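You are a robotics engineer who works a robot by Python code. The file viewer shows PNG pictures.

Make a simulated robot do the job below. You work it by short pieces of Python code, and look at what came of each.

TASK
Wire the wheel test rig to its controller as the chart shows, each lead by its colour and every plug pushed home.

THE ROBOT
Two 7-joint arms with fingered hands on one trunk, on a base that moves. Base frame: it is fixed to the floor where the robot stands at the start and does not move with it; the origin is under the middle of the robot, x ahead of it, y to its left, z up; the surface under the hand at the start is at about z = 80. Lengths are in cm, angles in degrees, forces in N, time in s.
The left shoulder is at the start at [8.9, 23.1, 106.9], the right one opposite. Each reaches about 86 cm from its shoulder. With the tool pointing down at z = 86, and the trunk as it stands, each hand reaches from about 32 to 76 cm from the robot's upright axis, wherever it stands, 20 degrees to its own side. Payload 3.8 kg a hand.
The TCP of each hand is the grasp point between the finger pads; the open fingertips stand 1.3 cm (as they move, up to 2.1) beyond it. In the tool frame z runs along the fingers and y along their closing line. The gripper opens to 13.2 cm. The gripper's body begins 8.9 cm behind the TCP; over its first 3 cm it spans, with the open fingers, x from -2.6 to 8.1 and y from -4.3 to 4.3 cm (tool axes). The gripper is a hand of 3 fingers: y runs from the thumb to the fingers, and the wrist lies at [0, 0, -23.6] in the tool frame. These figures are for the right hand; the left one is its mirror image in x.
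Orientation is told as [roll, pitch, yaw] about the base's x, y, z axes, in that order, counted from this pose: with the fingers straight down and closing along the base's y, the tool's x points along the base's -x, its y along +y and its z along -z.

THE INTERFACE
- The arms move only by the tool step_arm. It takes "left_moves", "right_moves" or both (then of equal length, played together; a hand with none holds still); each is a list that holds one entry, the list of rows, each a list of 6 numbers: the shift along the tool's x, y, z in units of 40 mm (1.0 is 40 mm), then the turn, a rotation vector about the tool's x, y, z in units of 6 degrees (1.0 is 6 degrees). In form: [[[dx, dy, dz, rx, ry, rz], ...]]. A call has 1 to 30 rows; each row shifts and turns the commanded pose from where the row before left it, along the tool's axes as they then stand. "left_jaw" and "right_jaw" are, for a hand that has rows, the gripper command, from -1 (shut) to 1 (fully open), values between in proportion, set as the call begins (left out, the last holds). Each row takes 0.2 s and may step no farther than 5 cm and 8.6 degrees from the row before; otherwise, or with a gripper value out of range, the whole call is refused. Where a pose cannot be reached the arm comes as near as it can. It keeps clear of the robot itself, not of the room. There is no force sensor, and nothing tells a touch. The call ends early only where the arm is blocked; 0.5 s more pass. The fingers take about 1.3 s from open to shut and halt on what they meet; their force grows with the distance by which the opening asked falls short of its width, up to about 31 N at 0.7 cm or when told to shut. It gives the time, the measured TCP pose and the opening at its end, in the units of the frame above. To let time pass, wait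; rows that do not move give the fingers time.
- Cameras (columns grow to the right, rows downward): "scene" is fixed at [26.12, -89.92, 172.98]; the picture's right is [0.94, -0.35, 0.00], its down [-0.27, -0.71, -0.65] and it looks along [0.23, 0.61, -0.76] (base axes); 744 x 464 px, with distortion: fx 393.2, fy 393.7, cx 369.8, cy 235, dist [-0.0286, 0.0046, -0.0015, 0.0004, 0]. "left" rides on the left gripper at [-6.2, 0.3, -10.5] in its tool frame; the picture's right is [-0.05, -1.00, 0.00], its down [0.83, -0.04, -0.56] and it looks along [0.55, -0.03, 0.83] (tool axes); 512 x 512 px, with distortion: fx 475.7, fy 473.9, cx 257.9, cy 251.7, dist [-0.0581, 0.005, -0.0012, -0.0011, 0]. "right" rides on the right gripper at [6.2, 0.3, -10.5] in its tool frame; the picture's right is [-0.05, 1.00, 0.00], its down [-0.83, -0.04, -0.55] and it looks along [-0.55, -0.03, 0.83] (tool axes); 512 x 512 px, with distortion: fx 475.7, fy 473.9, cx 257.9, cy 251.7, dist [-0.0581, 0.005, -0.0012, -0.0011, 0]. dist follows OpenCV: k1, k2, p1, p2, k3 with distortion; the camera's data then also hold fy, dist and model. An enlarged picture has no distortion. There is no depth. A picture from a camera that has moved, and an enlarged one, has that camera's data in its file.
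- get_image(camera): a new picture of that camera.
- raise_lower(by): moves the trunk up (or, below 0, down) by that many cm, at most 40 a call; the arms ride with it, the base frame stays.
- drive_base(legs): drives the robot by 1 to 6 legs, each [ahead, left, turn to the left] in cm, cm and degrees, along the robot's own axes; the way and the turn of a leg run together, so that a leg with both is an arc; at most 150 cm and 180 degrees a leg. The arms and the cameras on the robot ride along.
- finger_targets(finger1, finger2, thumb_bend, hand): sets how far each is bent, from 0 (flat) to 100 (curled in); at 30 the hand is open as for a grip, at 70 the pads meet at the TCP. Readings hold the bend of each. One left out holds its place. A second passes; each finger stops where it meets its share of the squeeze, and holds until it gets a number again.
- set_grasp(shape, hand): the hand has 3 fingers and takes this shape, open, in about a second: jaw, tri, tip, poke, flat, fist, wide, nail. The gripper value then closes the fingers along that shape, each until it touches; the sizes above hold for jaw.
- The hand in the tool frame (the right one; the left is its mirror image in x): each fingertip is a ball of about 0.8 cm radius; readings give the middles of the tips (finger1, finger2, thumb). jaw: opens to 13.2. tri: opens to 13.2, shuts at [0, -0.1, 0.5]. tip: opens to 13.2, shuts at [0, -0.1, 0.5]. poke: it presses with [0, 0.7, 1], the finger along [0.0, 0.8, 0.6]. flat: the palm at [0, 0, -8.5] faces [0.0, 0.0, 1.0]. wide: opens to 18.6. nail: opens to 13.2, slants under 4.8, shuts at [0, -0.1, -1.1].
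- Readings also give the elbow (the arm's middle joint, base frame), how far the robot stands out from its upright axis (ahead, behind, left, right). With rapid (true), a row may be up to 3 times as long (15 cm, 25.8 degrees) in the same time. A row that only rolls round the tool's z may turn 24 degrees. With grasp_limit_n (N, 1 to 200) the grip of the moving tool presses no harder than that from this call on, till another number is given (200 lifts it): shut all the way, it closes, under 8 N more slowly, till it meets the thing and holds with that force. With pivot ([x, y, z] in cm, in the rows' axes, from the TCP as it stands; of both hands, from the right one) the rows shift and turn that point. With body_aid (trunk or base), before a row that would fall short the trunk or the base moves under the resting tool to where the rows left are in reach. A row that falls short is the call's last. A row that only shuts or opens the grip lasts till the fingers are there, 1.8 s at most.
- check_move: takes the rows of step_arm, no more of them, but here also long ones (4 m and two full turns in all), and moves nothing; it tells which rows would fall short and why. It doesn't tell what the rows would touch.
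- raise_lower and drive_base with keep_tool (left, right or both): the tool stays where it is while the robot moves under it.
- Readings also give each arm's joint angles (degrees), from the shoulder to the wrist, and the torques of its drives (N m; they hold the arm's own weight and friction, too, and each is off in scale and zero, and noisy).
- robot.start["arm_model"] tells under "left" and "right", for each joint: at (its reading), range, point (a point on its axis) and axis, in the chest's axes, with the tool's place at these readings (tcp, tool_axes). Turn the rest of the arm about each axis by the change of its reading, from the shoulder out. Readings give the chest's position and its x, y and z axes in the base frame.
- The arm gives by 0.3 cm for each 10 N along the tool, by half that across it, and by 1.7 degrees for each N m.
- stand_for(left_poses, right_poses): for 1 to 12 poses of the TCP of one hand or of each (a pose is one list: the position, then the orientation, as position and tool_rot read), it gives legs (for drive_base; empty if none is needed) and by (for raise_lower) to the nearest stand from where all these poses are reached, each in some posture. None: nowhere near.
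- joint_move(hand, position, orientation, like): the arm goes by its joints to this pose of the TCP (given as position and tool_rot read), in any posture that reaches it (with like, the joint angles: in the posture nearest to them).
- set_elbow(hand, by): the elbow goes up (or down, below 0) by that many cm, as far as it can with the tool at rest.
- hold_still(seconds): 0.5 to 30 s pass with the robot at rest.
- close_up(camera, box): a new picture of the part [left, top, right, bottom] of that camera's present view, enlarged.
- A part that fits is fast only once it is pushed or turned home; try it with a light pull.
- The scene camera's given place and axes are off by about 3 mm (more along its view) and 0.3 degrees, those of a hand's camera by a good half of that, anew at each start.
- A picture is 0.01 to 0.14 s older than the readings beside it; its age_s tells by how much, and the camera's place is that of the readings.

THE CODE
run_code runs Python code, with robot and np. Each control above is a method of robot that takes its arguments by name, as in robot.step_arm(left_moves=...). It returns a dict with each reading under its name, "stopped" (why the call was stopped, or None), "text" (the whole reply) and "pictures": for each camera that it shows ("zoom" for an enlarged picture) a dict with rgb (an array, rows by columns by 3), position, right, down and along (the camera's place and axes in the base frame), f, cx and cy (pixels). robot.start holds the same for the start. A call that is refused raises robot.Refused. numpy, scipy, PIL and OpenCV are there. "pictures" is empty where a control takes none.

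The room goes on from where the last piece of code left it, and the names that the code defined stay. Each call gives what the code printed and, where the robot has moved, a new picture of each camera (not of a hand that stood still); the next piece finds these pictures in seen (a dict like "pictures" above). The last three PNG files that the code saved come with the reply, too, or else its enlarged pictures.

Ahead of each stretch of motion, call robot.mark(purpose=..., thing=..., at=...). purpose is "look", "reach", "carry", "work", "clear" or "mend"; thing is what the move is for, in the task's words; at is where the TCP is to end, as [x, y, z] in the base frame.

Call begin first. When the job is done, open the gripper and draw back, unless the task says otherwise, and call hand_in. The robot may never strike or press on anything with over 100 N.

Request:
begin()

```text
The code runs in /workdir/runs/start0.
time_s: 0.0
left_position: [42.81, 10.31, 118.77]
left_tool_rot: [-0.1, 0.0, 0.1]
left_opening: 13.19
left_shape: jaw
left_bend: [30.0, 30.0, 30.0]
left_fingertips: [[-1.23, 7.4, 0.5], [1.22, 7.37, 0.48], [-0.01, -7.54, 0.4]]
left_joint angles: [158.8, 57.8, -78.6, 82.0, -50.8, 115.2, -21.6]
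left_joint torques: [12.38, 2.02, 4.38, -3.15, -0.09, 0.0, -0.01]
left_elbow: [31.15, 33.93, 127.81]
right_position: [31.82, -19.14, 113.67]
right_tool_rot: [0.1, -0.1, -0.1]
right_opening: 13.19
right_shape: jaw
right_bend: [30.0, 30.0, 30.0]
right_fingertips: [[1.25, 7.42, 0.47], [-1.19, 7.41, 0.54], [0.04, -7.53, 0.42]]
right_joint angles: [30.4, 146.7, 39.3, 106.9, -26.8, 96.7, 140.5]
right_joint torques: [5.49, 4.49, 3.59, -4.19, 0.0, 0.18, -0.02]
right_elbow: [12.25, -40.87, 131.04]
trunk travel left (down, up): [-35.0, 13.2]
robot x, y, heading: [-0.09, 0.34, 0.1]
stands out: [51.5, 28.0, 40.6, 48.6]
chest position: [4.67, 0.0, 104.85]
chest axes: [[0.874, 0.0, -0.4859], [0.0, 1.0, 0.0], [0.4859, 0.0, 0.874]]
at 0 s; pictures: scene, right, left
```

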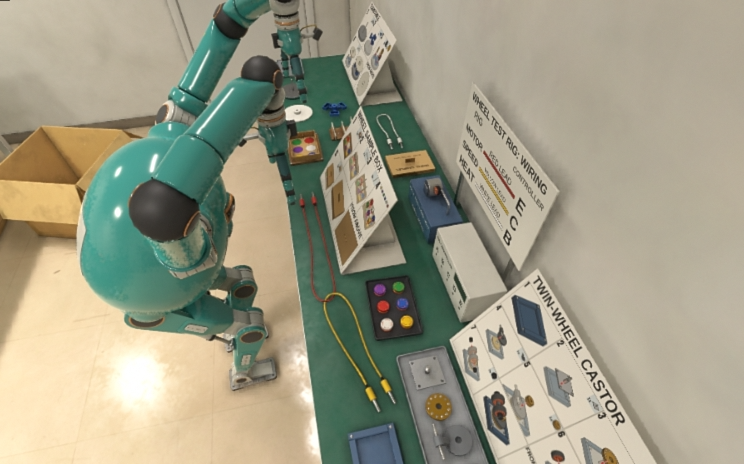

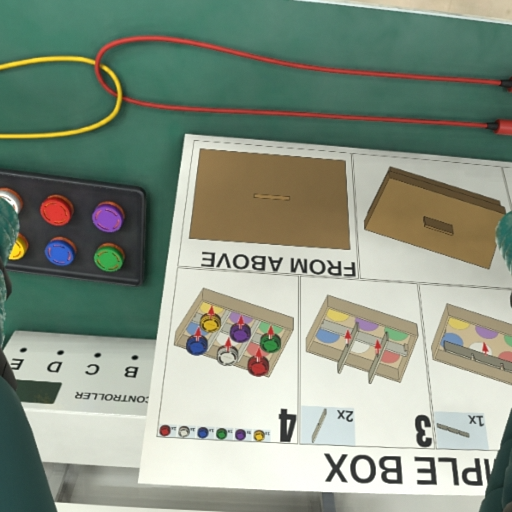

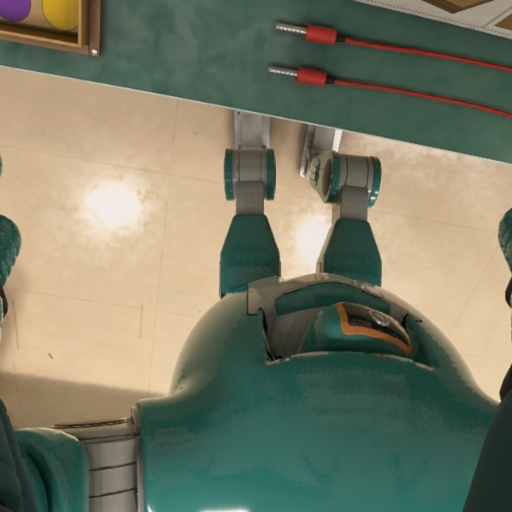

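```python
from PIL import Image
import cv2
print(robot.start.keys())
for k,v in robot.start['pictures'].items():
    print(k,{a:b for a,b in v.items() if a!='rgb'})
def zoom(cam,box,name):
    r=robot.close_up(camera=cam,box=box)
    p=r['pictures']['zoom']
    Image.fromarray(p['rgb']).save(name)
    return p
z1=zoom('scene',[440,70,590,280],'z1.png')
z2=zoom('scene',[390,160,520,330],'z2.png')
z3=zoom('scene',[350,90,450,190],'z3.png')
print({a:b for a,b in z1.items() if a!='rgb'}, z1['rgb'].shape)
```

```text
dict_keys(['stopped', 'text', 'time_s', 'left_position', 'left_tool_rot', 'left_opening', 'left_shape', 'left_bend', 'left_fingertips', 'left_joint angles', 'left_joint torques', 'left_elbow', 'right_position', 'right_tool_rot', 'right_opening', 'right_shape', 'right_bend', 'right_fingertips', 'right_joint angles', 'right_joint torques', 'right_elbow', 'trunk travel left (down, up)', 'robot x, y, heading', 'stands out', 'chest position', 'chest axes', 'pictures', 'arm_model'])
scene {'position': array([ 26.12, -89.92, 172.98]), 'right': array([ 0.9355, -0.3535,  0.    ]), 'down': array([-0.2683, -0.71  , -0.6511]), 'along': array([ 0.2301,  0.6091, -0.759 ]), 'f': 393.2, 'cx': 369.8, 'cy': 235.0, 'fy': 393.7, 'dist': array([-0.0286,  0.0046, -0.0015,  0.0004,  0.    ]), 'model': 'radial', 'age_s': 0.051}
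right {'position': array([ 25.56, -18.86, 123.97]), 'right': array([0.0514, 0.9987, 0.001 ]), 'down': array([ 0.8296, -0.0433,  0.5566]), 'along': array([ 0.556 , -0.0279, -0.8307]), 'f': 475.7, 'cx': 257.9, 'cy': 251.7, 'fy': 473.9, 'dist': array([-0.0581,  0.005 , -0.0012, -0.0011,  0.    ]), 'model': 'radial', 'age_s': 0.027}
left {'position': array([ 48.85,  10.55, 129.25]), 'right': array([ 0.0534, -0.9986,  0.0011]), 'down': array([-0.8298, -0.0438,  0.5565]), 'along': array([-0.5556, -0.0307, -0.8309]), 'f': 475.7, 'cx': 257.9, 'cy': 251.7, 'fy': 473.9, 'dist': array([-0.0581,  0.005 , -0.0012, -0.0011,  0.    ]), 'model': 'radial', 'age_s': 0.026}
{'position': array([ 26.12, -89.92, 172.98]), 'right': array([ 0.9355, -0.3535,  0.    ]), 'down': array([-0.2683, -0.71  , -0.6511]), 'along': array([ 0.2301,  0.6091, -0.759 ]), 'f': 856.6, 'cx': 52.8, 'cy': 362.5, 'age_s': 0.051} (462, 744, 3)
at 0 s; pictures: z1.png, z2.png, z3.png
```

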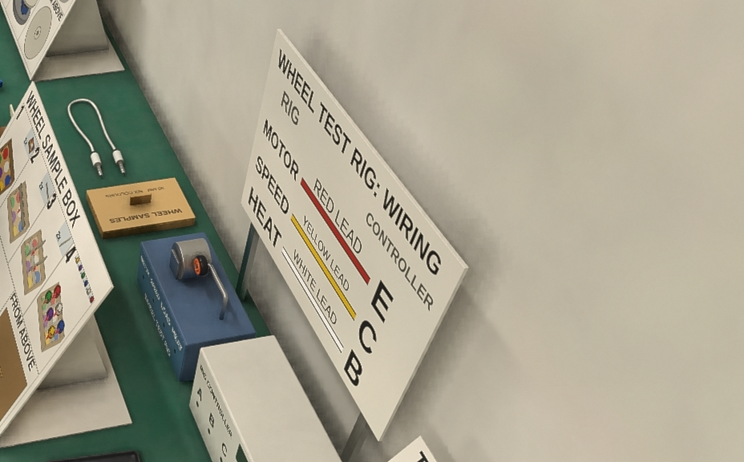

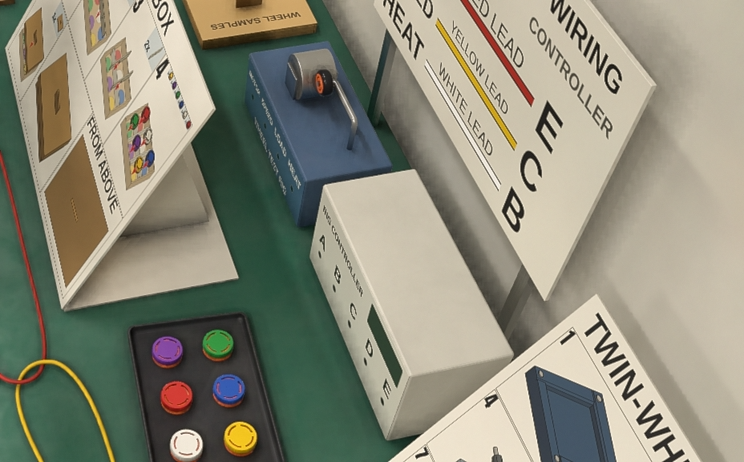

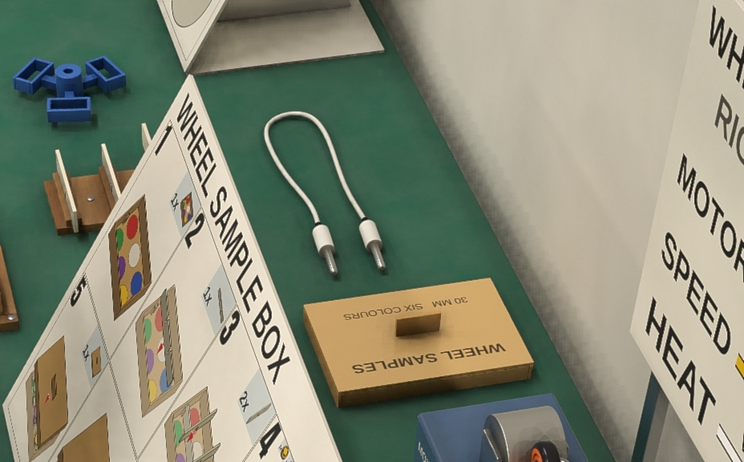

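```python
z1=zoom('scene',[395,170,485,250],'z1.png')
z2=zoom('scene',[420,220,520,330],'z2.png')
z3=zoom('scene',[270,180,420,420],'z3.png')
print(robot.start['arm_model'])
```

```text
{'left': {'at': [158.76, 57.85, -78.58, 81.96, -50.84, 115.16, -21.59], 'range': [[-66.0, 170.0], [-23.0, 147.0], [-147.0, 147.0], [2.0, 144.0], [-164.0, 164.0], [-115.0, 115.0], [-172.0, 172.0]], 'point': [[2.0, 17.39, 0.0], [2.74, 23.13, 3.76], [5.4, 27.13, 12.16], [11.74, 33.77, 32.98], [13.33, 27.35, 40.45], [15.05, 10.34, 51.27], [17.73, 10.33, 46.46]], 'axis': [[0.0, -0.9553, -0.2955], [-0.932, -0.1071, 0.3462], [-0.2749, -0.4135, -0.868], [0.9603, -0.074, -0.2689], [-0.0849, 0.8407, -0.5348], [0.8124, 0.3691, 0.4514], [-0.486, 0.0011, 0.8739]], 'slides': [False, False, False, False, False, False, False], 'tcp': [26.54, 10.31, 30.61], 'tool_axes': [[-0.8739, -0.0013, -0.486], [-0.0006, 1.0, -0.0016], [0.486, -0.0011, -0.8739]]}, 'right': {'at': [30.4, 146.68, 39.34, 106.88, -26.8, 96.74, 140.51], 'range': [[-66.0, 170.0], [-23.0, 147.0], [-147.0, 147.0], [2.0, 144.0], [-164.0, 164.0], [-115.0, 115.0], [-172.0, 172.0]], 'point': [[2.0, -17.39, 0.0], [3.03, -24.21, 0.27], [-0.08, -29.77, 7.54], [-6.1, -40.9, 26.46], [-1.94, -34.7, 33.07], [8.07, -19.21, 41.39], [10.75, -19.2, 36.59]], 'axis': [[0.0, -0.9553, 0.2955], [-0.8625, -0.1495, -0.4834], [-0.3218, -0.5752, 0.752], [-0.8488, 0.5272, 0.04], [0.4948, 0.7656, 0.4111], [-0.6738, 0.6368, -0.3749], [0.4869, 0.001, -0.8734]], 'slides': [False, False, False, False, False, False, False], 'tcp': [19.58, -19.19, 20.75], 'tool_axes': [[-0.8734, 0.0011, -0.4869], [0.0005, 1.0, 0.0014], [0.4869, 0.001, -0.8734]]}}
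at 0 s; pictures: z1.png, z2.png, z3.png
```

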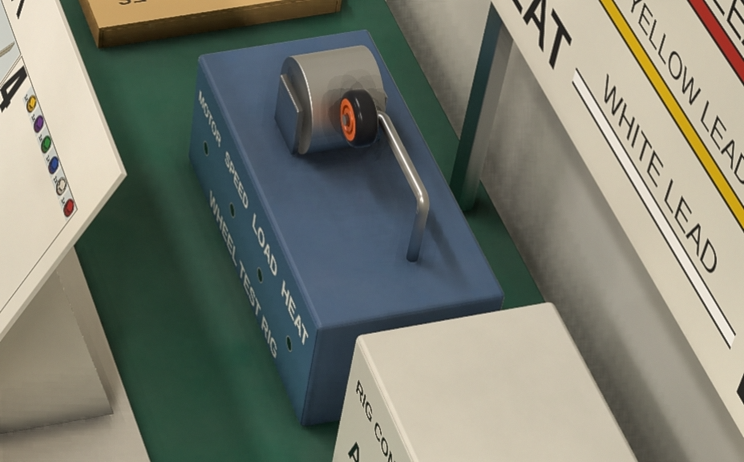

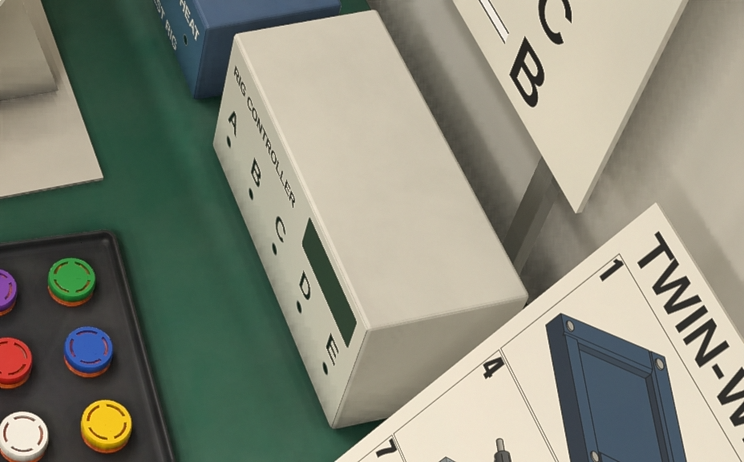

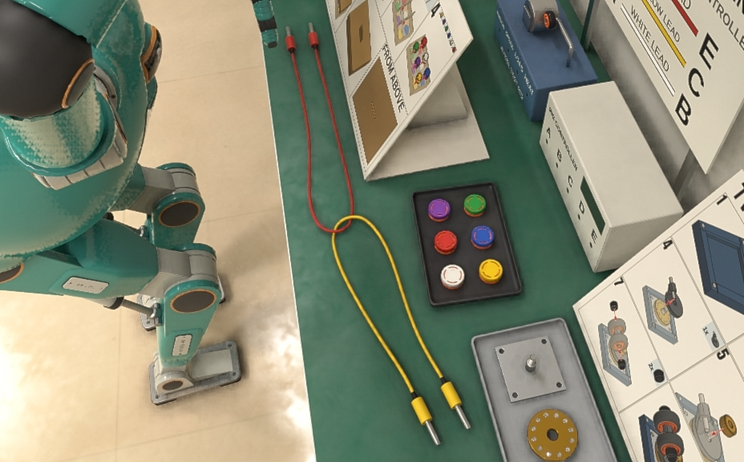

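```python
def ray(p,u,v):
    if 'dist' in p and p.get('dist') is not None:
        K=np.array([[p['f'],0,p['cx']],[0,p.get('fy',p['f']),p['cy']],[0,0,1.]])
        x,y=cv2.undistortPoints(np.array([[[u,v]]],float),K,np.array(p['dist'],float))[0,0]
    else:
        x=(u-p['cx'])/p['f']; y=(v-p['cy'])/p.get('fy',p['f'])
    d=np.array(p['along'])+x*np.array(p['right'])+y*np.array(p['down'])
    return np.array(p['position'],float), d/np.linalg.norm(d)
def onz(p,u,v,z=80):
    o,d=ray(p,u,v); return o+d*(z-o[2])/d[2]
def onplane(p,u,v,P0,n):
    o,d=ray(p,u,v); return o+d*np.dot(np.array(P0)-o,n)/np.dot(d,n)
def proj(p,P):
    q=np.array(P,float)-p['position']
    x=q@p['right']/(q@p['along']); y=q@p['down']/(q@p['along'])
    if 'dist' in p and p.get('dist') is not None:
        k1,k2,p1,p2,k3=p['dist']; r2=x*x+y*y; s=1+k1*r2+k2*r2*r2+k3*r2**3
        x,y=x*s+2*p1*x*y+p2*(r2+2*x*x), y*s+p1*(r2+2*y*y)+2*p2*x*y
    return np.array([p['cx']+p['f']*x, p['cy']+p.get('fy',p['f'])*y])
def tri(obs):
    A=np.zeros((3,3));b=np.zeros(3);R=[]
    for p,u,v in obs:
        o,d=ray(p,u,v); M=np.eye(3)-np.outer(d,d); A+=M;b+=M@o;R.append((o,M))
    X=np.linalg.solve(A,b)
    return X,[round(float(np.linalg.norm(M@(X-o))),2) for o,M in R]
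np.set_printoptions(precision=2,suppress=True)
S0=robot.start['pictures']['scene'];R0=robot.start['pictures']['right'];L0=robot.start['pictures']['left']
print('purple btn',tri([(z3,439,208),(R0,107,215)]))
print('green btn',tri([(z3,475,202),(R0,108,258)]))
print('sign corner',tri([(z3,366,179),(R0,186,134)]))
print('red tip1',tri([(z3,288,28),(L0,269,69)]))
print('red tip2',tri([(z3,310,24),(L0,277,26)]))
print('B',tri([(z2,250,193),(R0,134,357)]))
print('C',tri([(z2,274,249),(R0,97,355)]))
print('D',tri([(z2,299,307),(R0,61,353)]))
print('E',tri([(z2,325,369),(R0,23,350)]))
print('sign top corner',tri([(z1,126,174),(R0,138,483)]))
for n,(u,v) in dict(y1=(437,444),y2=(469,429),y1b=(418,400),y2b=(447,384),edge1=(315,460),edge2=(265,100)).items(): print(n,onz(z3,u,v))
print('rig bottom corner',onz(z1,305,424), 'rig bottom far', onz(z1,190,160))
print('ctrl bottom',onz(z2,334,428),onz(z2,213,147))
```

```text
purple btn (array([ 49.27, -35.64,  81.07]), [0.37, 0.37])
green btn (array([ 54.49, -36.68,  81.3 ]), [0.34, 0.34])
sign corner (array([ 41.24, -26.43,  80.22]), [0.26, 0.26])
red tip1 (array([38.35,  8.79, 81.18]), [0.16, 0.16])
red tip2 (array([42.26,  8.31, 81.25]), [0.13, 0.13])
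B (array([ 67.79, -36.06,  83.3 ]), [0.23, 0.23])
C (array([ 67.24, -40.59,  83.24]), [0.17, 0.17])
D (array([ 66.73, -45.02,  83.16]), [0.11, 0.11])
E (array([ 66.03, -49.6 ,  83.2 ]), [0.13, 0.13])
sign top corner (array([ 56.38, -28.59, 106.29]), [0.18, 0.18])
y1 [ 37.62 -65.15  80.  ]
y2 [ 41.81 -64.92  80.  ]
y1b [ 37.33 -59.59  80.  ]
y2b [ 41.37 -59.03  80.  ]
edge1 [ 23.73 -61.79  80.  ]
edge2 [30.91 -5.33 80.  ]
rig bottom corner [ 69.91 -24.87  80.  ] rig bottom far [72.51 -4.39 80.  ]
ctrl bottom [ 66.05 -51.99  80.  ] [ 68.97 -29.35  80.  ]
at 0 s; pictures: none, as the robot has not moved
```

```python
z4=zoom('right',[60,20,180,140],'z1.png')
z5=zoom('left',[255,0,375,110],'z2.png')
z6=zoom('scene',[305,280,355,315],'z3.png')
print(z4['rgb'].shape)
```

```text
(512, 512, 3)
at 0 s; pictures: z1.png, z2.png, z3.png
```

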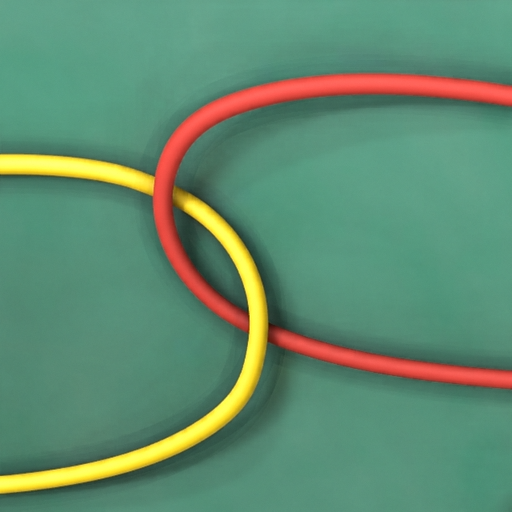

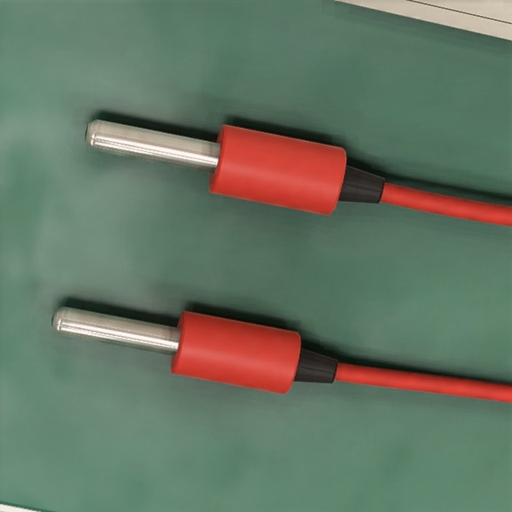

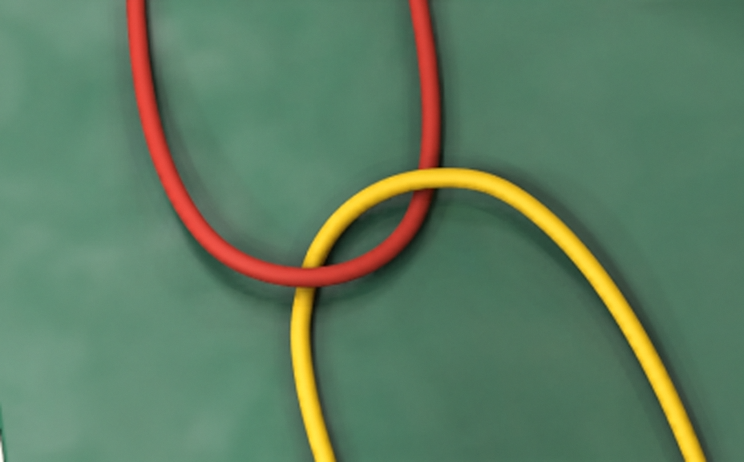

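```python
a=np.radians(-7.3)
U=np.array([np.cos(a),np.sin(a),0]);V=np.array([-np.sin(a),np.cos(a),0]);Z=np.array([0,0,1.])
B=np.array([U,V,Z])
def b(P): return B@np.array(P)
def ub(q): return B.T@np.array(q,float)
zt=80.2
print('red far plug: tip, front, back, boot', [b(onz(z5,*q,zt+.9)) for q in [(86,134),(215,157),(342,181),(384,190)]])
print('  width',np.linalg.norm(onz(z5,286,135,81)-onz(z5,274,205,81)),'pin',np.linalg.norm(onz(z5,153,131,81)-onz(z5,148,160,81)),'cord',np.linalg.norm(onz(z5,450,195,81)-onz(z5,447,217,81)))
print('red near plug', [b(onz(z5,*q,zt+.9)) for q in [(53,319),(177,342),(298,363),(336,371)]])
def poly(p,pts,z=80.4):
    P=np.array([b(onz(p,u,v,z)) for u,v in pts]); print(P[:,:2].round(1).tolist(),'len',np.linalg.norm(np.diff(P,axis=0),axis=1).sum())
poly(z3,[(294,55),(303,100),(310,150),(310,200),(318,224),(335,232),(350,220),(352,200),(340,150),(328,100),(316,48)])
poly(z3,[(413,393),(380,340),(350,290),(335,250),(337,225),(355,216),(378,230),(398,275),(415,325),(443,378)])
z7=zoom('scene',[355,100,425,160],'z1.png')
z8=zoom('scene',[350,365,410,420],'z2.png')
z9=zoom('scene',[310,90,470,290],'z3.png')
```

```text
red far plug: tip, front, back, boot [array([40.7 , 13.78, 81.1 ]), array([40.76, 10.88, 81.1 ]), array([40.79,  7.98, 81.1 ]), array([40.78,  7.  , 81.1 ])]
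  width 1.440433112911282 pin 0.5921521652787597 cord 0.4585059982211003
red near plug [array([36.75, 13.75, 81.1 ]), array([36.77, 10.82, 81.1 ]), array([36.81,  7.93, 81.1 ]), array([36.8,  7. , 81.1])]
[[37.3, 7.4], [37.4, -3.2], [37.1, -13.6], [35.8, -22.7], [36.4, -27.1], [38.5, -28.9], [40.9, -27.5], [41.8, -24.2], [41.6, -14.7], [41.4, -4.1], [41.2, 8.2]] len 76.10009975396105
[[44.2, -53.5], [41.6, -46.0], [39.0, -38.2], [38.1, -31.8], [39.0, -27.9], [41.7, -27.0], [44.5, -30.0], [45.8, -37.6], [46.4, -45.1], [48.2, -52.6]] len 56.65762678776199
at 0 s; pictures: z1.png, z2.png, z3.png
```

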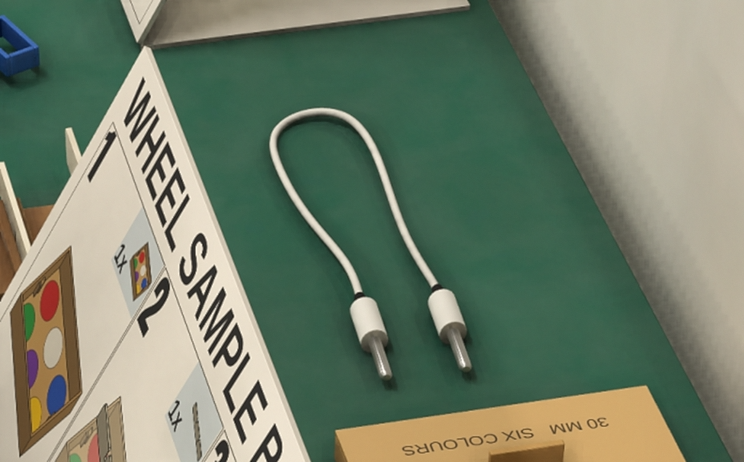

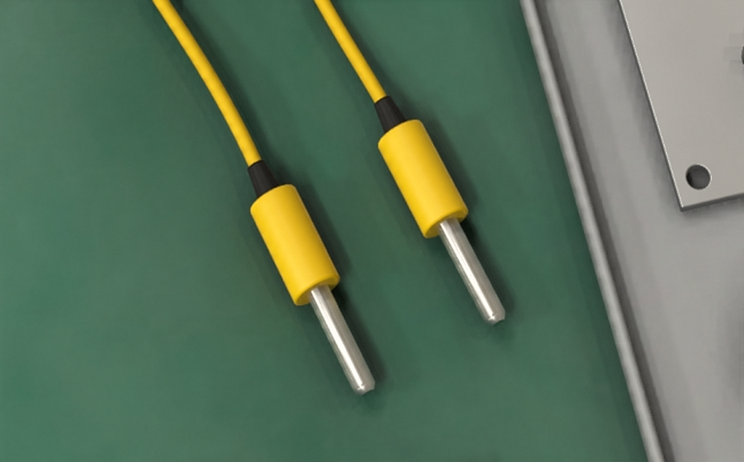

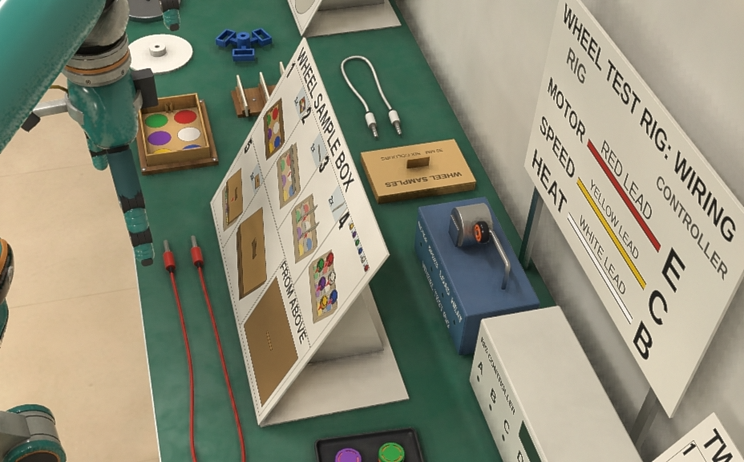

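```python
zc=80.9
print('white near',[b(onz(z7,*q,zc)) for q in [(387,378),(374,340),(362,303),(358,292)]])
print('white far',[b(onz(z7,*q,zc)) for q in [(466,370),(453,332),(440,294),(435,285)]])
poly(z7,[(358,292),(340,255),(300,205),(274,150),(285,120),(320,111),(355,122),(378,160),(400,230),(435,285)])
print('yel near',[b(onz(z8,*q,zc)) for q in [(366,390),(317,289),(271,195),(256,163)]])
print('yel far',[b(onz(z8,*q,zc)) for q in [(497,320),(446,222),(399,129),(383,99)]])
print('sign front R',b(onz(z9,261,427)),'base rear R',b(onz(z9,408,399)),'front L',b(onz(z9,210,204)))
print('sign top R',b([56.38,-28.59,106.29]),'top L',b(onz(z9,304,38,106.3)), 'topR2',b(onz(z9,389,254,106.3)))
print('lid',b(onz(z9,382,203)),b(onz(z9,477,190)),b(onz(z9,360,152,81.5)),b(onz(z9,455,139,81.5)))
z1=zoom('scene',[395,170,485,250],'z1.png')
z2=zoom('scene',[420,220,520,330],'z2.png')
print('rig bottom',b(onz(z1,305,424)),b(onz(z1,190,160)))
print('ctrl bottom',b(onz(z2,334,428)),b(onz(z2,213,147)))
for uf in (71.8,72.5):
  print(uf)
  for n,q in dict(MOTOR=(206,148),SPEED=(232,210),LOAD=(260,275),HEAT=(289,344),topR=(317,329),topL=(199,56)).items(): print(n,b(onplane(z1,*q,U*uf,U)))
  for n,q in dict(A=(229,142),B=(250,193),C=(274,249),D=(299,307),E=(325,369),topR=(369,330),topL=(234,35)).items(): print(n,b(onplane(z2,*q,U*uf,U)))
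print('tray',[b(onz(S0,*q,81)) for q in [(365,281),(408,276),(423,333),(376,341)]])
print('tray2',[b(onz(S0,*q,81)) for q in [(397,357),(446,347),(490,463),(425,463)]])
print('castor sign front L',b(onz(S0,449,340)),'topL',b(onz(S0,539,269,106.3)))
print('chart legs',b(onz(z1,463,210)), 'chart bottom corners', [b(onplane(S0,*q,U*82,U)) for q in [(457,166),(519,270),(560,192),(474,83)]])
print('table edge',b(onz(S0,322,463)),b(onz(S0,283,180)),'back',b(onz(z7,700,390)))
```

```text
white near [array([73.78, 30.79, 80.9 ]), array([73.97, 33.92, 80.9 ]), array([74.2 , 37.04, 80.9 ]), array([74.24, 37.99, 80.9 ])]
white far [array([77.76, 30.51, 80.9 ]), array([78.01, 33.64, 80.9 ]), array([78.26, 36.86, 80.9 ]), array([78.23, 37.66, 80.9 ])]
[[74.4, 38.7], [74.4, 42.0], [73.5, 46.8], [73.4, 52.1], [74.7, 54.8], [76.8, 55.2], [78.3, 53.7], [78.6, 49.9], [78.0, 43.4], [78.5, 38.3]] len 36.19589539882626
yel near [array([ 45.63, -60.15,  80.9 ]), array([ 44.98, -57.29,  80.9 ]), array([ 44.33, -54.52,  80.9 ]), array([ 44.12, -53.56,  80.9 ])]
yel far [array([ 49.56, -59.22,  80.9 ]), array([ 48.89, -56.37,  80.9 ]), array([ 48.28, -53.57,  80.9 ]), array([ 48.05, -52.63,  80.9 ])]
sign front R [ 44.54 -21.16  80.  ] base rear R [ 63.57 -21.25  80.  ] front L [44.67 21.68 80.  ]
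sign top R [ 59.56 -21.19 106.29] top L [ 60.02  21.71 106.3 ] topR2 [ 59.69 -20.93 106.3 ]
lid [70.56 15.75 80.  ] [85.87 15.25 80.  ] [69.93 26.82 81.5 ] [85.89 26.5  81.5 ]
rig bottom [ 72.5  -15.78  80.  ] [72.48  4.86 80.  ]
ctrl bottom [ 72.13 -43.18  80.  ] [ 72.14 -20.35  80.  ]
71.8
MOTOR [71.8   0.84 84.85]
SPEED [71.8  -3.97 84.66]
LOAD [71.8  -8.89 84.56]
HEAT [ 71.8  -13.76  84.37]
topR [ 71.8  -16.65  88.68]
topL [71.8   3.38 89.48]
A [ 71.8  -23.11  84.13]
B [ 71.8  -27.35  83.89]
C [ 71.8  -31.9   83.78]
D [ 71.8  -36.39  83.71]
E [ 71.8  -40.87  83.51]
topR [ 71.8  -43.5   92.28]
topL [ 71.8  -20.84  92.68]
72.5
MOTOR [72.5   2.6  83.06]
SPEED [72.5  -2.31 82.86]
LOAD [72.5  -7.32 82.76]
HEAT [ 72.5  -12.29  82.57]
topR [ 72.5  -15.24  86.97]
topL [72.5   5.19 87.78]
A [ 72.5  -21.83  82.33]
B [ 72.5  -26.16  82.08]
C [ 72.5  -30.81  81.97]
D [ 72.5  -35.39  81.89]
E [ 72.5  -39.96  81.7 ]
topR [ 72.5  -42.64  90.64]
topL [ 72.5  -19.52  91.04]
tray [array([ 50.37, -25.31,  81.  ]), array([ 62.59, -26.48,  81.  ]), array([ 61.17, -44.2 ,  81.  ]), array([ 49.01, -43.54,  81.  ])]
tray2 [array([ 52.98, -48.8 ,  81.  ]), array([ 65.54, -49.15,  81.  ]), array([ 65.43, -75.57,  81.  ]), array([ 52.31, -72.36,  81.  ])]
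castor sign front L [ 67.25 -47.15  80.  ] topL [ 82.81 -47.55 106.3 ]
chart legs [86.56 -2.74 80.  ] chart bottom corners [array([ 82.  ,  -5.98, 100.57]), array([ 82.  , -43.57, 100.8 ]), array([ 82.  , -44.12, 125.25]), array([ 82.  ,  -5.7 , 125.63])]
table edge [ 31.46 -67.21  80.  ] [31.81 23.8  80.  ] back [89.02 27.39 80.  ]
at 0 s; pictures: z1.png, z2.png
```

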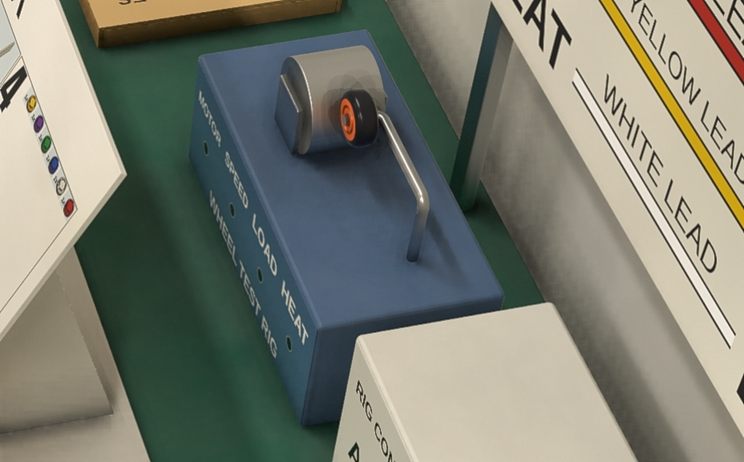

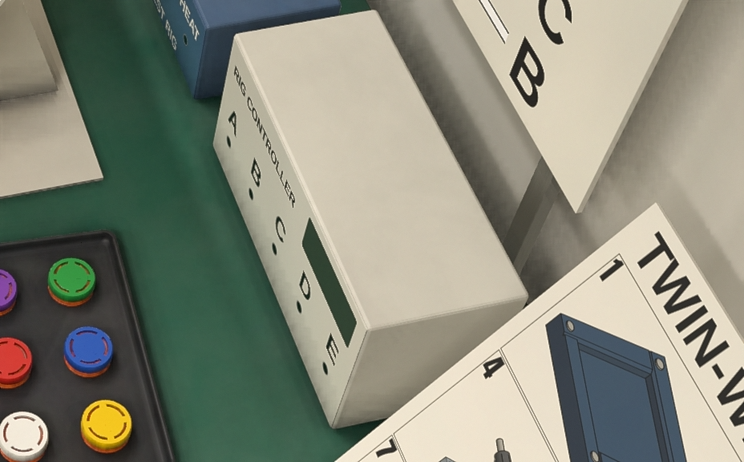

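```python
za=zoom('scene',[335,205,415,280],'z1.png')
zb=zoom('scene',[255,0,345,110],'z2.png')
zc_=zoom('scene',[225,90,325,215],'z3.png')
```

```text
at 0 s; pictures: z1.png, z2.png, z3.png
```

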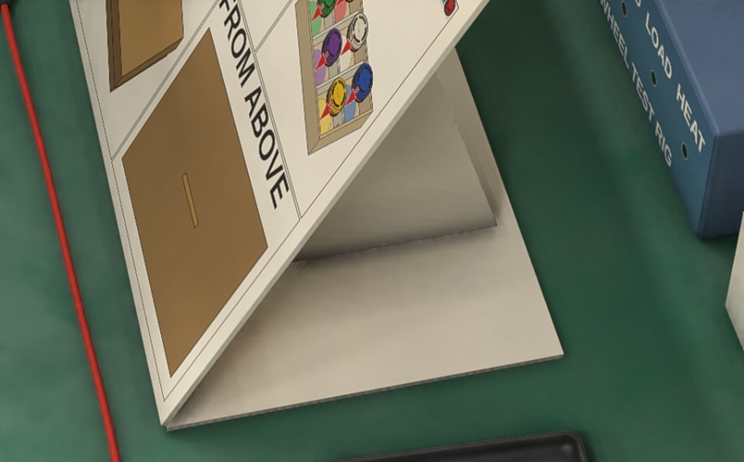

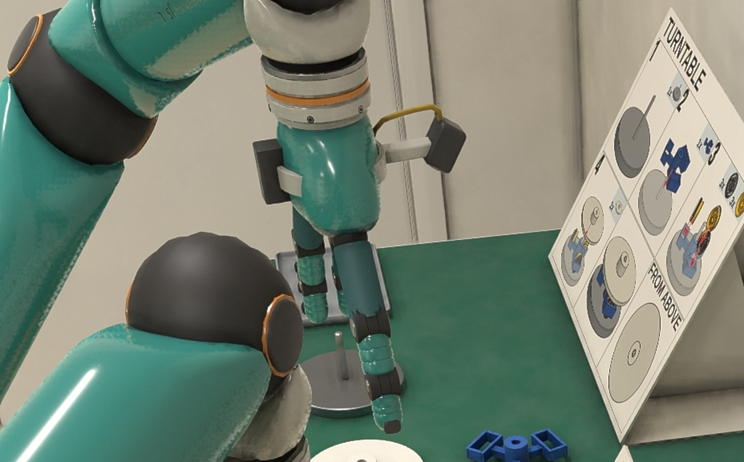

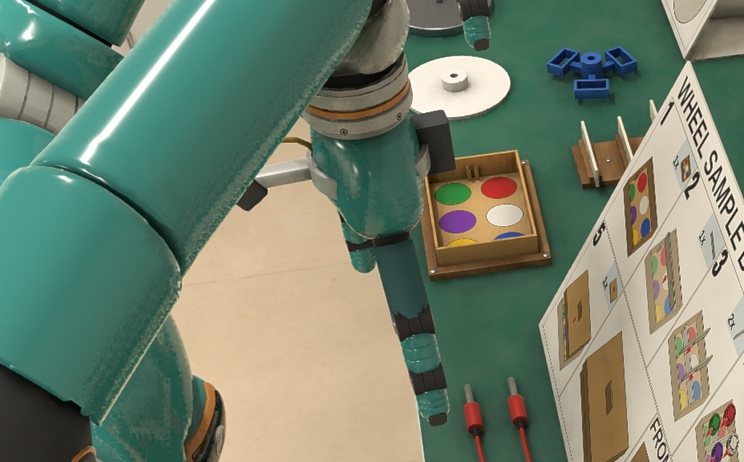

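```python
g0=b(onz(za,496,225,80.4));print('gusset rear bottom',g0,'front',b(onz(za,297,261,80.4)))
print('gusset edge',b(onplane(za,436,75,V*g0[1],V)))
print('plate',b(onz(za,563,355,80.3)),b(onz(za,456,50,80.3)),b(onz(za,168,429,80.3)))
# left hand parts in plane y=10.3
for n,q in dict(cam_out=(467,137),cam_bot=(447,175),cam_top=(443,116),box_out=(252,142),box_bot=(264,203),ringL=(262,75),ringR=(370,70),wristL=(245,15),wristR=(370,10)).items():
    print(n,onplane(zb,*q,[0,10.3,0],np.array([0,1.,0]))-np.array(robot.start['left_position']))
# robot body
print('foot front',onz(S0,276,378,2),onz(S0,274,360,2))
print('left foot (L0)',onz(L0,252,112,2))
print('knee',tri([(S0,250,322),(L0,352,178)]))
z1=zoom('scene',[170,170,320,400],'z1.png')
z2=zoom('left',[130,90,450,410],'z2.png')
```

```text
gusset rear bottom [ 62.66 -12.99  80.4 ] front [ 52.53 -12.94  80.4 ]
gusset edge [ 59.21 -12.99  92.13]
plate [ 63.6  -21.39  80.3 ] [63.91 -0.82 80.3 ] [ 44.52 -21.23  80.3 ]
cam_out [ 8.5  -0.01 12.75]
cam_bot [ 7.03 -0.01 10.73]
cam_top [ 7.14 -0.01 14.15]
box_out [-4.31 -0.01 14.3 ]
box_bot [-4.27 -0.01 10.8 ]
ringL [-3.07 -0.01 17.76]
ringR [ 3.11 -0.01 17.23]
wristL [-3.43 -0.01 20.89]
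wristR [ 3.54 -0.01 20.31]
foot front [ 10.21 -15.47   2.  ] [11.1  -7.02  2.  ]
left foot (L0) [9.14 9.86 2.  ]
knee (array([  9.81, -10.08,  43.76]), [0.31, 0.31])
at 0 s; pictures: z1.png, z2.png
```

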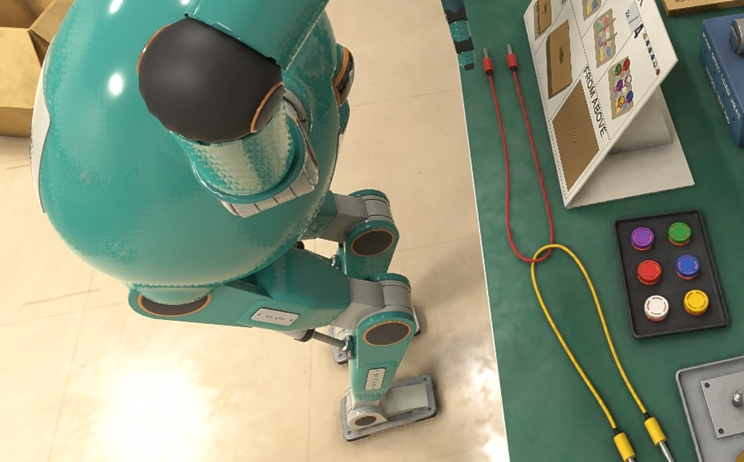

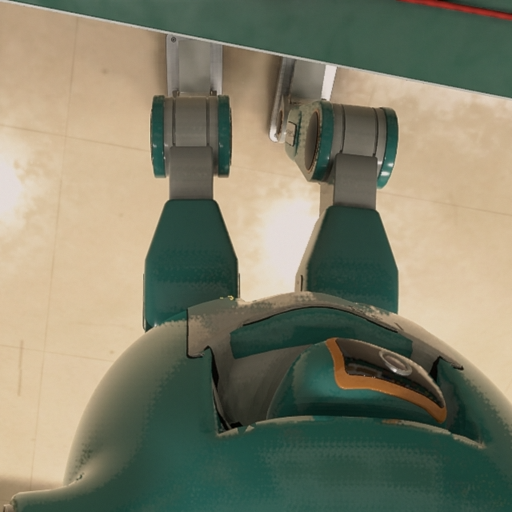

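```python
from scipy.spatial.transform import Rotation as Rot, Slerp
from scipy.optimize import least_squares
a=np.radians(-7.1)
U=np.array([np.cos(a),np.sin(a),0]);V=np.array([-np.sin(a),np.cos(a),0]);B=np.array([U,V,Z])
Rd=np.diag([-1.,1,-1])
def rpy2R(r): return Rot.from_euler('xyz',r,degrees=True).as_matrix()@Rd
def R2rpy(R): return Rot.from_matrix(R@Rd).as_euler('xyz',degrees=True)
def rv(ax,deg): return Rot.from_rotvec(np.array(ax,float)/np.linalg.norm(ax)*np.radians(deg)).as_matrix()
def HR(hand,yaw=0,tilt=0,roll=0):
    # yaw: pin direction from +u (left positive); tilt: fingers point forward; roll>0: wrist leans to the right of the pin
    R=Rd if hand=='right' else rv(Z,180)@Rd
    return B.T@rv(Z,yaw)@rv([1,0,0],roll)@rv([0,1,0],-tilt)@R
AM=robot.start['arm_model']
def fk(hand,q):
    m=AM[hand];R=np.eye(3);t=np.zeros(3);pts=[]
    for i in range(7):
        p=np.array(m['point'][i]);ax=np.array(m['axis'][i])
        pts.append(R@p+t)
        Ri=rv(ax,q[i]-m['at'][i]); t=R@(p-Ri@p)+t; R=R@Ri
    return R@np.array(m['tcp'])+t, R@np.array(m['tool_axes']).T, np.array(pts)
C0=np.array(robot.start['chest position']);CA0=np.array(robot.start['chest axes']).T
def chest(bu,bv,hd):
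    Rb=B.T@rv(Z,hd); return ub([bu,bv,0])+Rb@(C0-np.array([-0.09,0.34,0])*0), Rb@CA0
def fkw(hand,q,ch):
    p,R,pts=fk(hand,q); return ch[0]+ch[1]@p, ch[1]@R, ch[0]+pts@ch[1].T
def ik(hand,P,R,ch,q0,elbow_w=0.0,reg=0.002):
    rg=np.array(AM[hand]['range']);q0=np.clip(q0,rg[:,0]+1,rg[:,1]-1)
    def f(q):
        p,Rq,pts=fkw(hand,q,ch)
        return np.r_[p-P,Rot.from_matrix(Rq@R.T).as_rotvec()*30,reg*(q-q0),elbow_w*(160-pts[3][2])]
    s=least_squares(f,q0,bounds=(rg[:,0],rg[:,1]),max_nfev=80)
    return s.x,np.linalg.norm(s.fun[:6])
def segd(p1,p2,q1,q2):
    t=np.linspace(0,1,60)[:,None];P=p1+(p2-p1)*t;d=q2-q1
    s=np.clip((P-q1)@d/(d@d),0,1)[:,None];return np.linalg.norm(P-(q1+s*d),axis=1).min()
SE=(ub([59.8,-21.2,106.3]),ub([59.8,21.7,106.3]))
def clr(hand,q,ch):
    p,R,pts=fkw(hand,q,ch); return min(segd(pts[3],pts[5],*SE),segd(pts[5],p,*SE))
ch0=(C0,CA0)
for h in ('left','right'):
    p,R,pts=fkw(h,AM[h]['at'],ch0);print(h,p,R2rpy(R),pts[[1,3,5]])
qR=np.array([120,70,-40,70,-40,60,120.]);qL=qR.copy()
def show(name,hand,pos,ori,stand,q0=qR):
    ch=chest(*stand);q,e=ik(hand,ub(pos),HR(hand,*ori),ch,q0,0.02,0.001)
    p,R,pts=fkw(hand,q,ch);print(name,hand,stand,'err %.2f'%e,q.round(),'elbow',b(pts[3]).round(),'clr %.1f'%clr(hand,q,ch));return q
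for st in [(12,0,0),(12,8,0),(12,5,20),(13,0,25)]:
    show('MOTOR','right',[66.7,2.1,83.5],(0,0,0),st)
    show('SPEED','right',[66.7,-2.8,83.5],(0,0,0),st)
    show('E','right',[70,-40.7,83.3],(0,5,0),st)
    show('Y','right',[48.6,-55,82],(-77,0,0),st)
    show('R','right',[36.8,8.6,82],(90,0,0),st)
for st in [(12,0,0),(12,-10,0),(12,-10,-20),(12,0,-20)]:
    show('W','left',[74,36,82],(-94,0,0),st)
    show('HEAT','left',[66.7,-12.6,83.5],(0,0,-12),st)
    show('B','right',[70,-27.2,83.5],(0,8,10),st)
print(robot.check_move(right_moves=[[[-3,-3,3,0,0,0]]])['text'])
```

```text
left [ 42.74  10.31 118.71] [-0.06 -0.01  0.07] [[  8.89  23.13 106.8 ]
 [ 30.96  33.77 127.97]
 [ 42.74  10.34 142.35]]
right [ 31.87 -19.19 113.47] [ 0.06 -0.07 -0.06] [[  7.45 -24.21 103.61]
 [ 12.2  -40.9  130.94]
 [ 31.83 -19.21 137.1 ]]
MOTOR right (12, 0, 0) err 0.02 [ 158.   17. -147.   77.  -14.   51.  128.] elbow [ 47. -13. 124.] clr 5.0
SPEED right (12, 0, 0) err 0.01 [ 159.   24. -147.   84.  -20.   48.  128.] elbow [ 47. -17. 125.] clr 5.2
E right (12, 0, 0) err 0.01 [ 150.   76. -147.   84.  -54.   55.  104.] elbow [ 41. -44. 120.] clr 20.6
Y right (12, 0, 0) err 0.01 [  8. 147. -37. 104. -18.  39. 136.] elbow [ 31. -43. 127.] clr 34.9
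R right (12, 0, 0) err 0.01 [ 170.   15. -113.  121.  -52.   35.  108.] elbow [ 40. -10. 129.] clr 22.6
MOTOR right (12, 8, 0) err 0.01 [ 158.   29. -147.   87.  -24.   47.  128.] elbow [ 47. -12. 125.] clr 5.3
SPEED right (12, 8, 0) err 0.01 [ 158.   37. -147.   92.  -31.   47.  128.] elbow [ 47. -16. 126.] clr 5.4
E right (12, 8, 0) err 0.01 [ 146.   80. -147.   73.  -50.   59.   90.] elbow [ 40. -38. 118.] clr 19.2
Y right (12, 8, 0) err 0.01 [ -4. 144. -39.  87.  -3.  47. 118.] elbow [ 33. -37. 124.] clr 32.2
R right (12, 8, 0) err 0.00 [ 170.   25. -119.  136.  -66.   31.  116.] elbow [ 42.  -7. 130.] clr 22.5
MOTOR right (12, 5, 20) err 0.01 [ 160.   59. -147.  107.  -52.   48.  154.] elbow [ 54. -18. 126.] clr 6.2
SPEED right (12, 5, 20) err 0.01 [ 160.   69. -147.  111.  -60.   52.  154.] elbow [ 54. -23. 124.] clr 6.0
E right (12, 5, 20) err 0.01 [ -1. 145. -40.  88.  -1.  43.  60.] elbow [ 47. -29. 125.] clr 16.8
Y right (12, 5, 20) err 0.01 [ 33. 141. -92.  98.  -3.  41. 107.] elbow [ 38. -36. 126.] clr 30.9
R right (12, 5, 20) err 0.65 [ 170.   32. -124.  144.  -73.   30.  138.] elbow [ 47.  -3. 131.] clr 20.9
MOTOR right (13, 0, 25) err 0.01 [ 161.   59. -147.  109.  -53.   47.  161.] elbow [ 57. -19. 126.] clr 6.5
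SPEED right (13, 0, 25) err 0.01 [ 161.   70. -147.  114.  -62.   51.  162.] elbow [ 57. -25. 125.] clr 6.4
E right (13, 0, 25) err 0.01 [ 11. 147. -49. 100.  -6.  37.  66.] elbow [ 48. -32. 127.] clr 18.2
Y right (13, 0, 25) err 0.00 [ 35. 147. -99. 109.   2.  35. 102.] elbow [ 40. -37. 128.] clr 31.1
R right (13, 0, 25) err 0.00 [ 170.   29. -122.  140.  -70.   30.  142.] elbow [ 48.  -3. 131.] clr 20.9
W left (12, 0, 0) err 0.01 [ 143.   61. -147.   70.  -39.   60.    4.] elbow [ 47.  38. 119.] clr 16.2
HEAT left (12, 0, 0) err 0.02 [ 156.    8. -147.   66.    3.   49.  122.] elbow [ 46.   9. 121.] clr 4.2
B right (12, 0, 0) err 0.01 [ 154.   68. -147.   95.  -46.   43.  113.] elbow [ 43. -41. 122.] clr 12.0
W left (12, -10, 0) err 0.02 [ 137.   66. -147.   57.  -36.   65.  -10.] elbow [ 46.  31. 116.] clr 12.7
HEAT left (12, -10, 0) err 0.01 [ 158.   23. -147.   83.   -6.   41.  118.] elbow [ 47.   6. 124.] clr 4.9
B right (12, -10, 0) err 0.01 [ 156.   54. -147.   96.  -39.   37.  122.] elbow [ 46. -43. 124.] clr 12.2
W left (12, -10, -20) err 0.02 [ 154.  109. -147.   74.  -69.   73.    1.] elbow [ 45.  36. 113.] clr 14.4
HEAT left (12, -10, -20) err 0.01 [ 159.   58. -147.  107.  -43.   37.  147.] elbow [ 54.  12. 126.] clr 6.0
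B right (12, -10, -20) err 0.02 [ 153.   20. -147.   70.   -7.   45.   98.] elbow [ 41. -37. 121.] clr 11.6
W left (12, 0, -20) err 0.02 [ 156.  104. -147.   88.  -71.   70.   18.] elbow [ 47.  44. 115.] clr 17.9
HEAT left (12, 0, -20) err 0.01 [ 158.   38. -147.   94.  -23.   36.  141.] elbow [ 53.  11. 126.] clr 5.8
B right (12, 0, -20) err 0.02 [ 149.   32. -147.   69.  -13.   48.   91.] elbow [ 40. -33. 121.] clr 11.0
every row is in reach
right fingertips at the last pose, as now bent (base frame): [[42.7, -23.8, 101.0], [45.1, -23.8, 101.0], [43.9, -38.7, 101.1]]
at 0 s; pictures: scene
```

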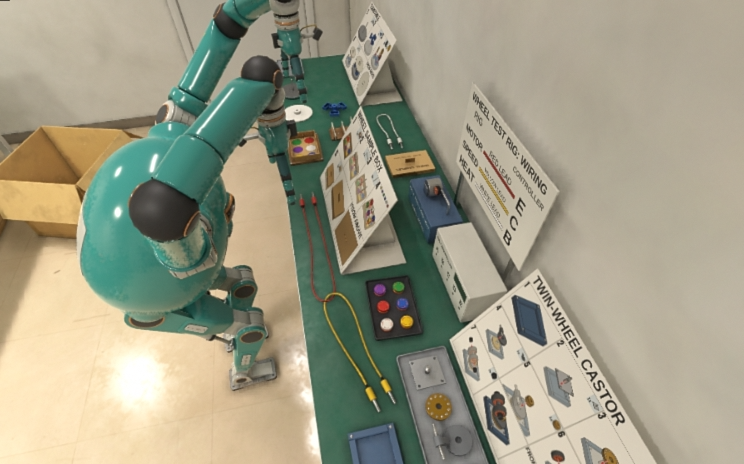

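```python
ST=dict(robot.start); LOG=[]
def upd(r):
    global ST
    for k,v in r.items():
        if k not in('pictures','text'): ST[k]=v
    if r.get('stopped'): print('STOPPED:',r['stopped'])
    return r
def pose(h): return np.array(ST[h+'_position'],float), rpy2R(ST[h+'_tool_rot'])
def curchest(): return np.array(ST['chest position']),np.array(ST['chest axes']).T
def rep(h):
    p,R=pose(h);q=np.array(ST[h+'_joint angles'])
    print(h,'tcp',b(p),'z',B@R[:,2],'x',B@R[:,0],'open',ST[h+'_opening'],'q',q.round(),'elbow',b(ST[h+'_elbow']).round(1),'clr %.1f'%clr(h,q,curchest()),'t',ST['time_s'])
def drive_to(bu,bv,hd,**k):
    x,y,h=ST['robot x, y, heading'];T=ub([bu,bv,0]);th=np.radians(hd-7.1-h)
    d=(rv(Z,-h)@np.array([T[0]-x,T[1]-y,0]))[:2]
    if abs(th)>1e-3:
        M=np.array([[np.sin(th),-(1-np.cos(th))],[1-np.cos(th),np.sin(th)]])/th; d=np.linalg.solve(M,d)
    r=upd(robot.drive_base(legs=[[float(d[0]),float(d[1]),float(np.degrees(th))]],**k));print(r['text'][:200])
    x,y,h=ST['robot x, y, heading'];print('base',b([x,y,0]),h+7.1);return r
robot.mark(purpose='reach',thing='white lead',at=ub([74,36,82]).tolist())
r=drive_to(11,-5,-15)
rep('left');rep('right');print(ST['chest position'],ST['chest axes'],ST['stands out'])
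```

```text
time_s: 1.7
left_position: [53.51, -13.04, 118.86]
left_tool_rot: [-0.1, 0.0, -22.2]
left_opening: 13.19
left_shape: jaw
left_bend: [30.0, 30.0, 30.0]
left_fingertips: [[-1.23, 7.4, 0.5], [1.22, 7.37,
base [10.88 -5.3   0.  ] -15.1
left tcp [ 54.71  -6.33 118.86] z [-0. -0. -1.] x [-0.97  0.26  0.  ] open 13.19 q [159.  58. -79.  82. -51. 115. -22.] elbow [ 49.6  18.9 127.7] clr 13.5 t 1.7
right tcp [ 36.67 -31.96 113.58] z [ 0.  0. -1.] x [-0.97  0.26 -0.  ] open 13.19 q [ 30. 147.  39. 107. -27.  97. 140.] elbow [ 11.8 -47.7 130.9] clr 26.4 t 1.7
[14.64, -8.24, 105.01] [[0.8094, -0.3309, -0.4851], [0.3781, 0.9258, -0.0007], [0.4493, -0.1829, 0.8745]] [51.3, 28.0, 40.7, 48.5]
at 2 s; pictures: scene, right, left
```

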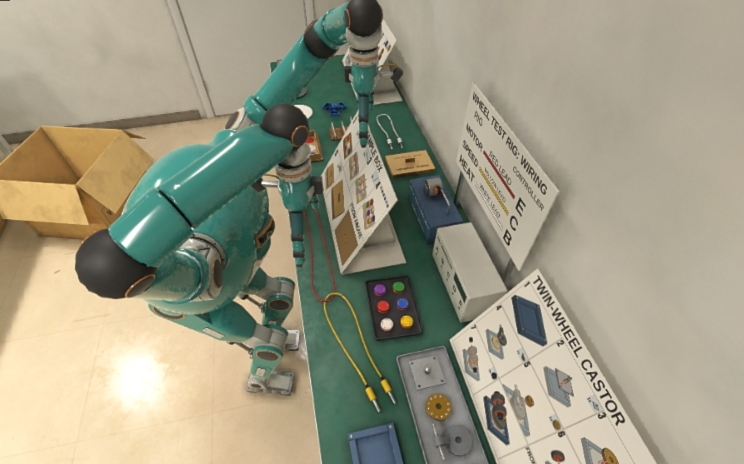

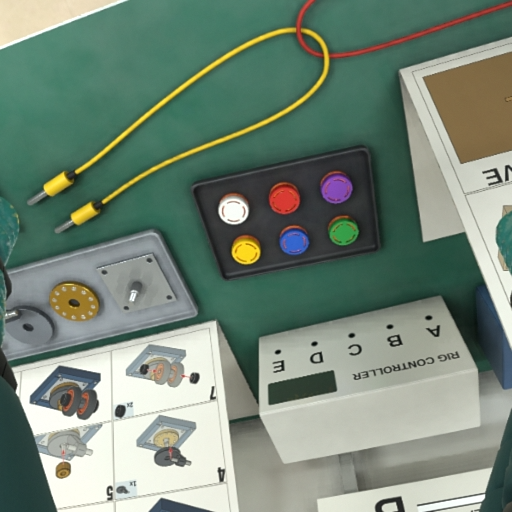

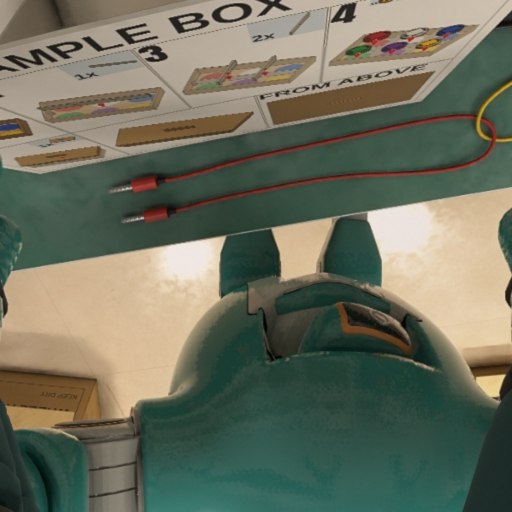

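```python
S1,R1,L1=seen['scene'],seen['right'],seen['left']
r1a=zoom('right',[265,250,445,430],'z1.png')
r1b=zoom('right',[20,150,120,250],'z2.png')
l1a=zoom('left',[100,155,190,245],'z3.png')
```

```text
at 2 s; pictures: z1.png, z2.png, z3.png
```

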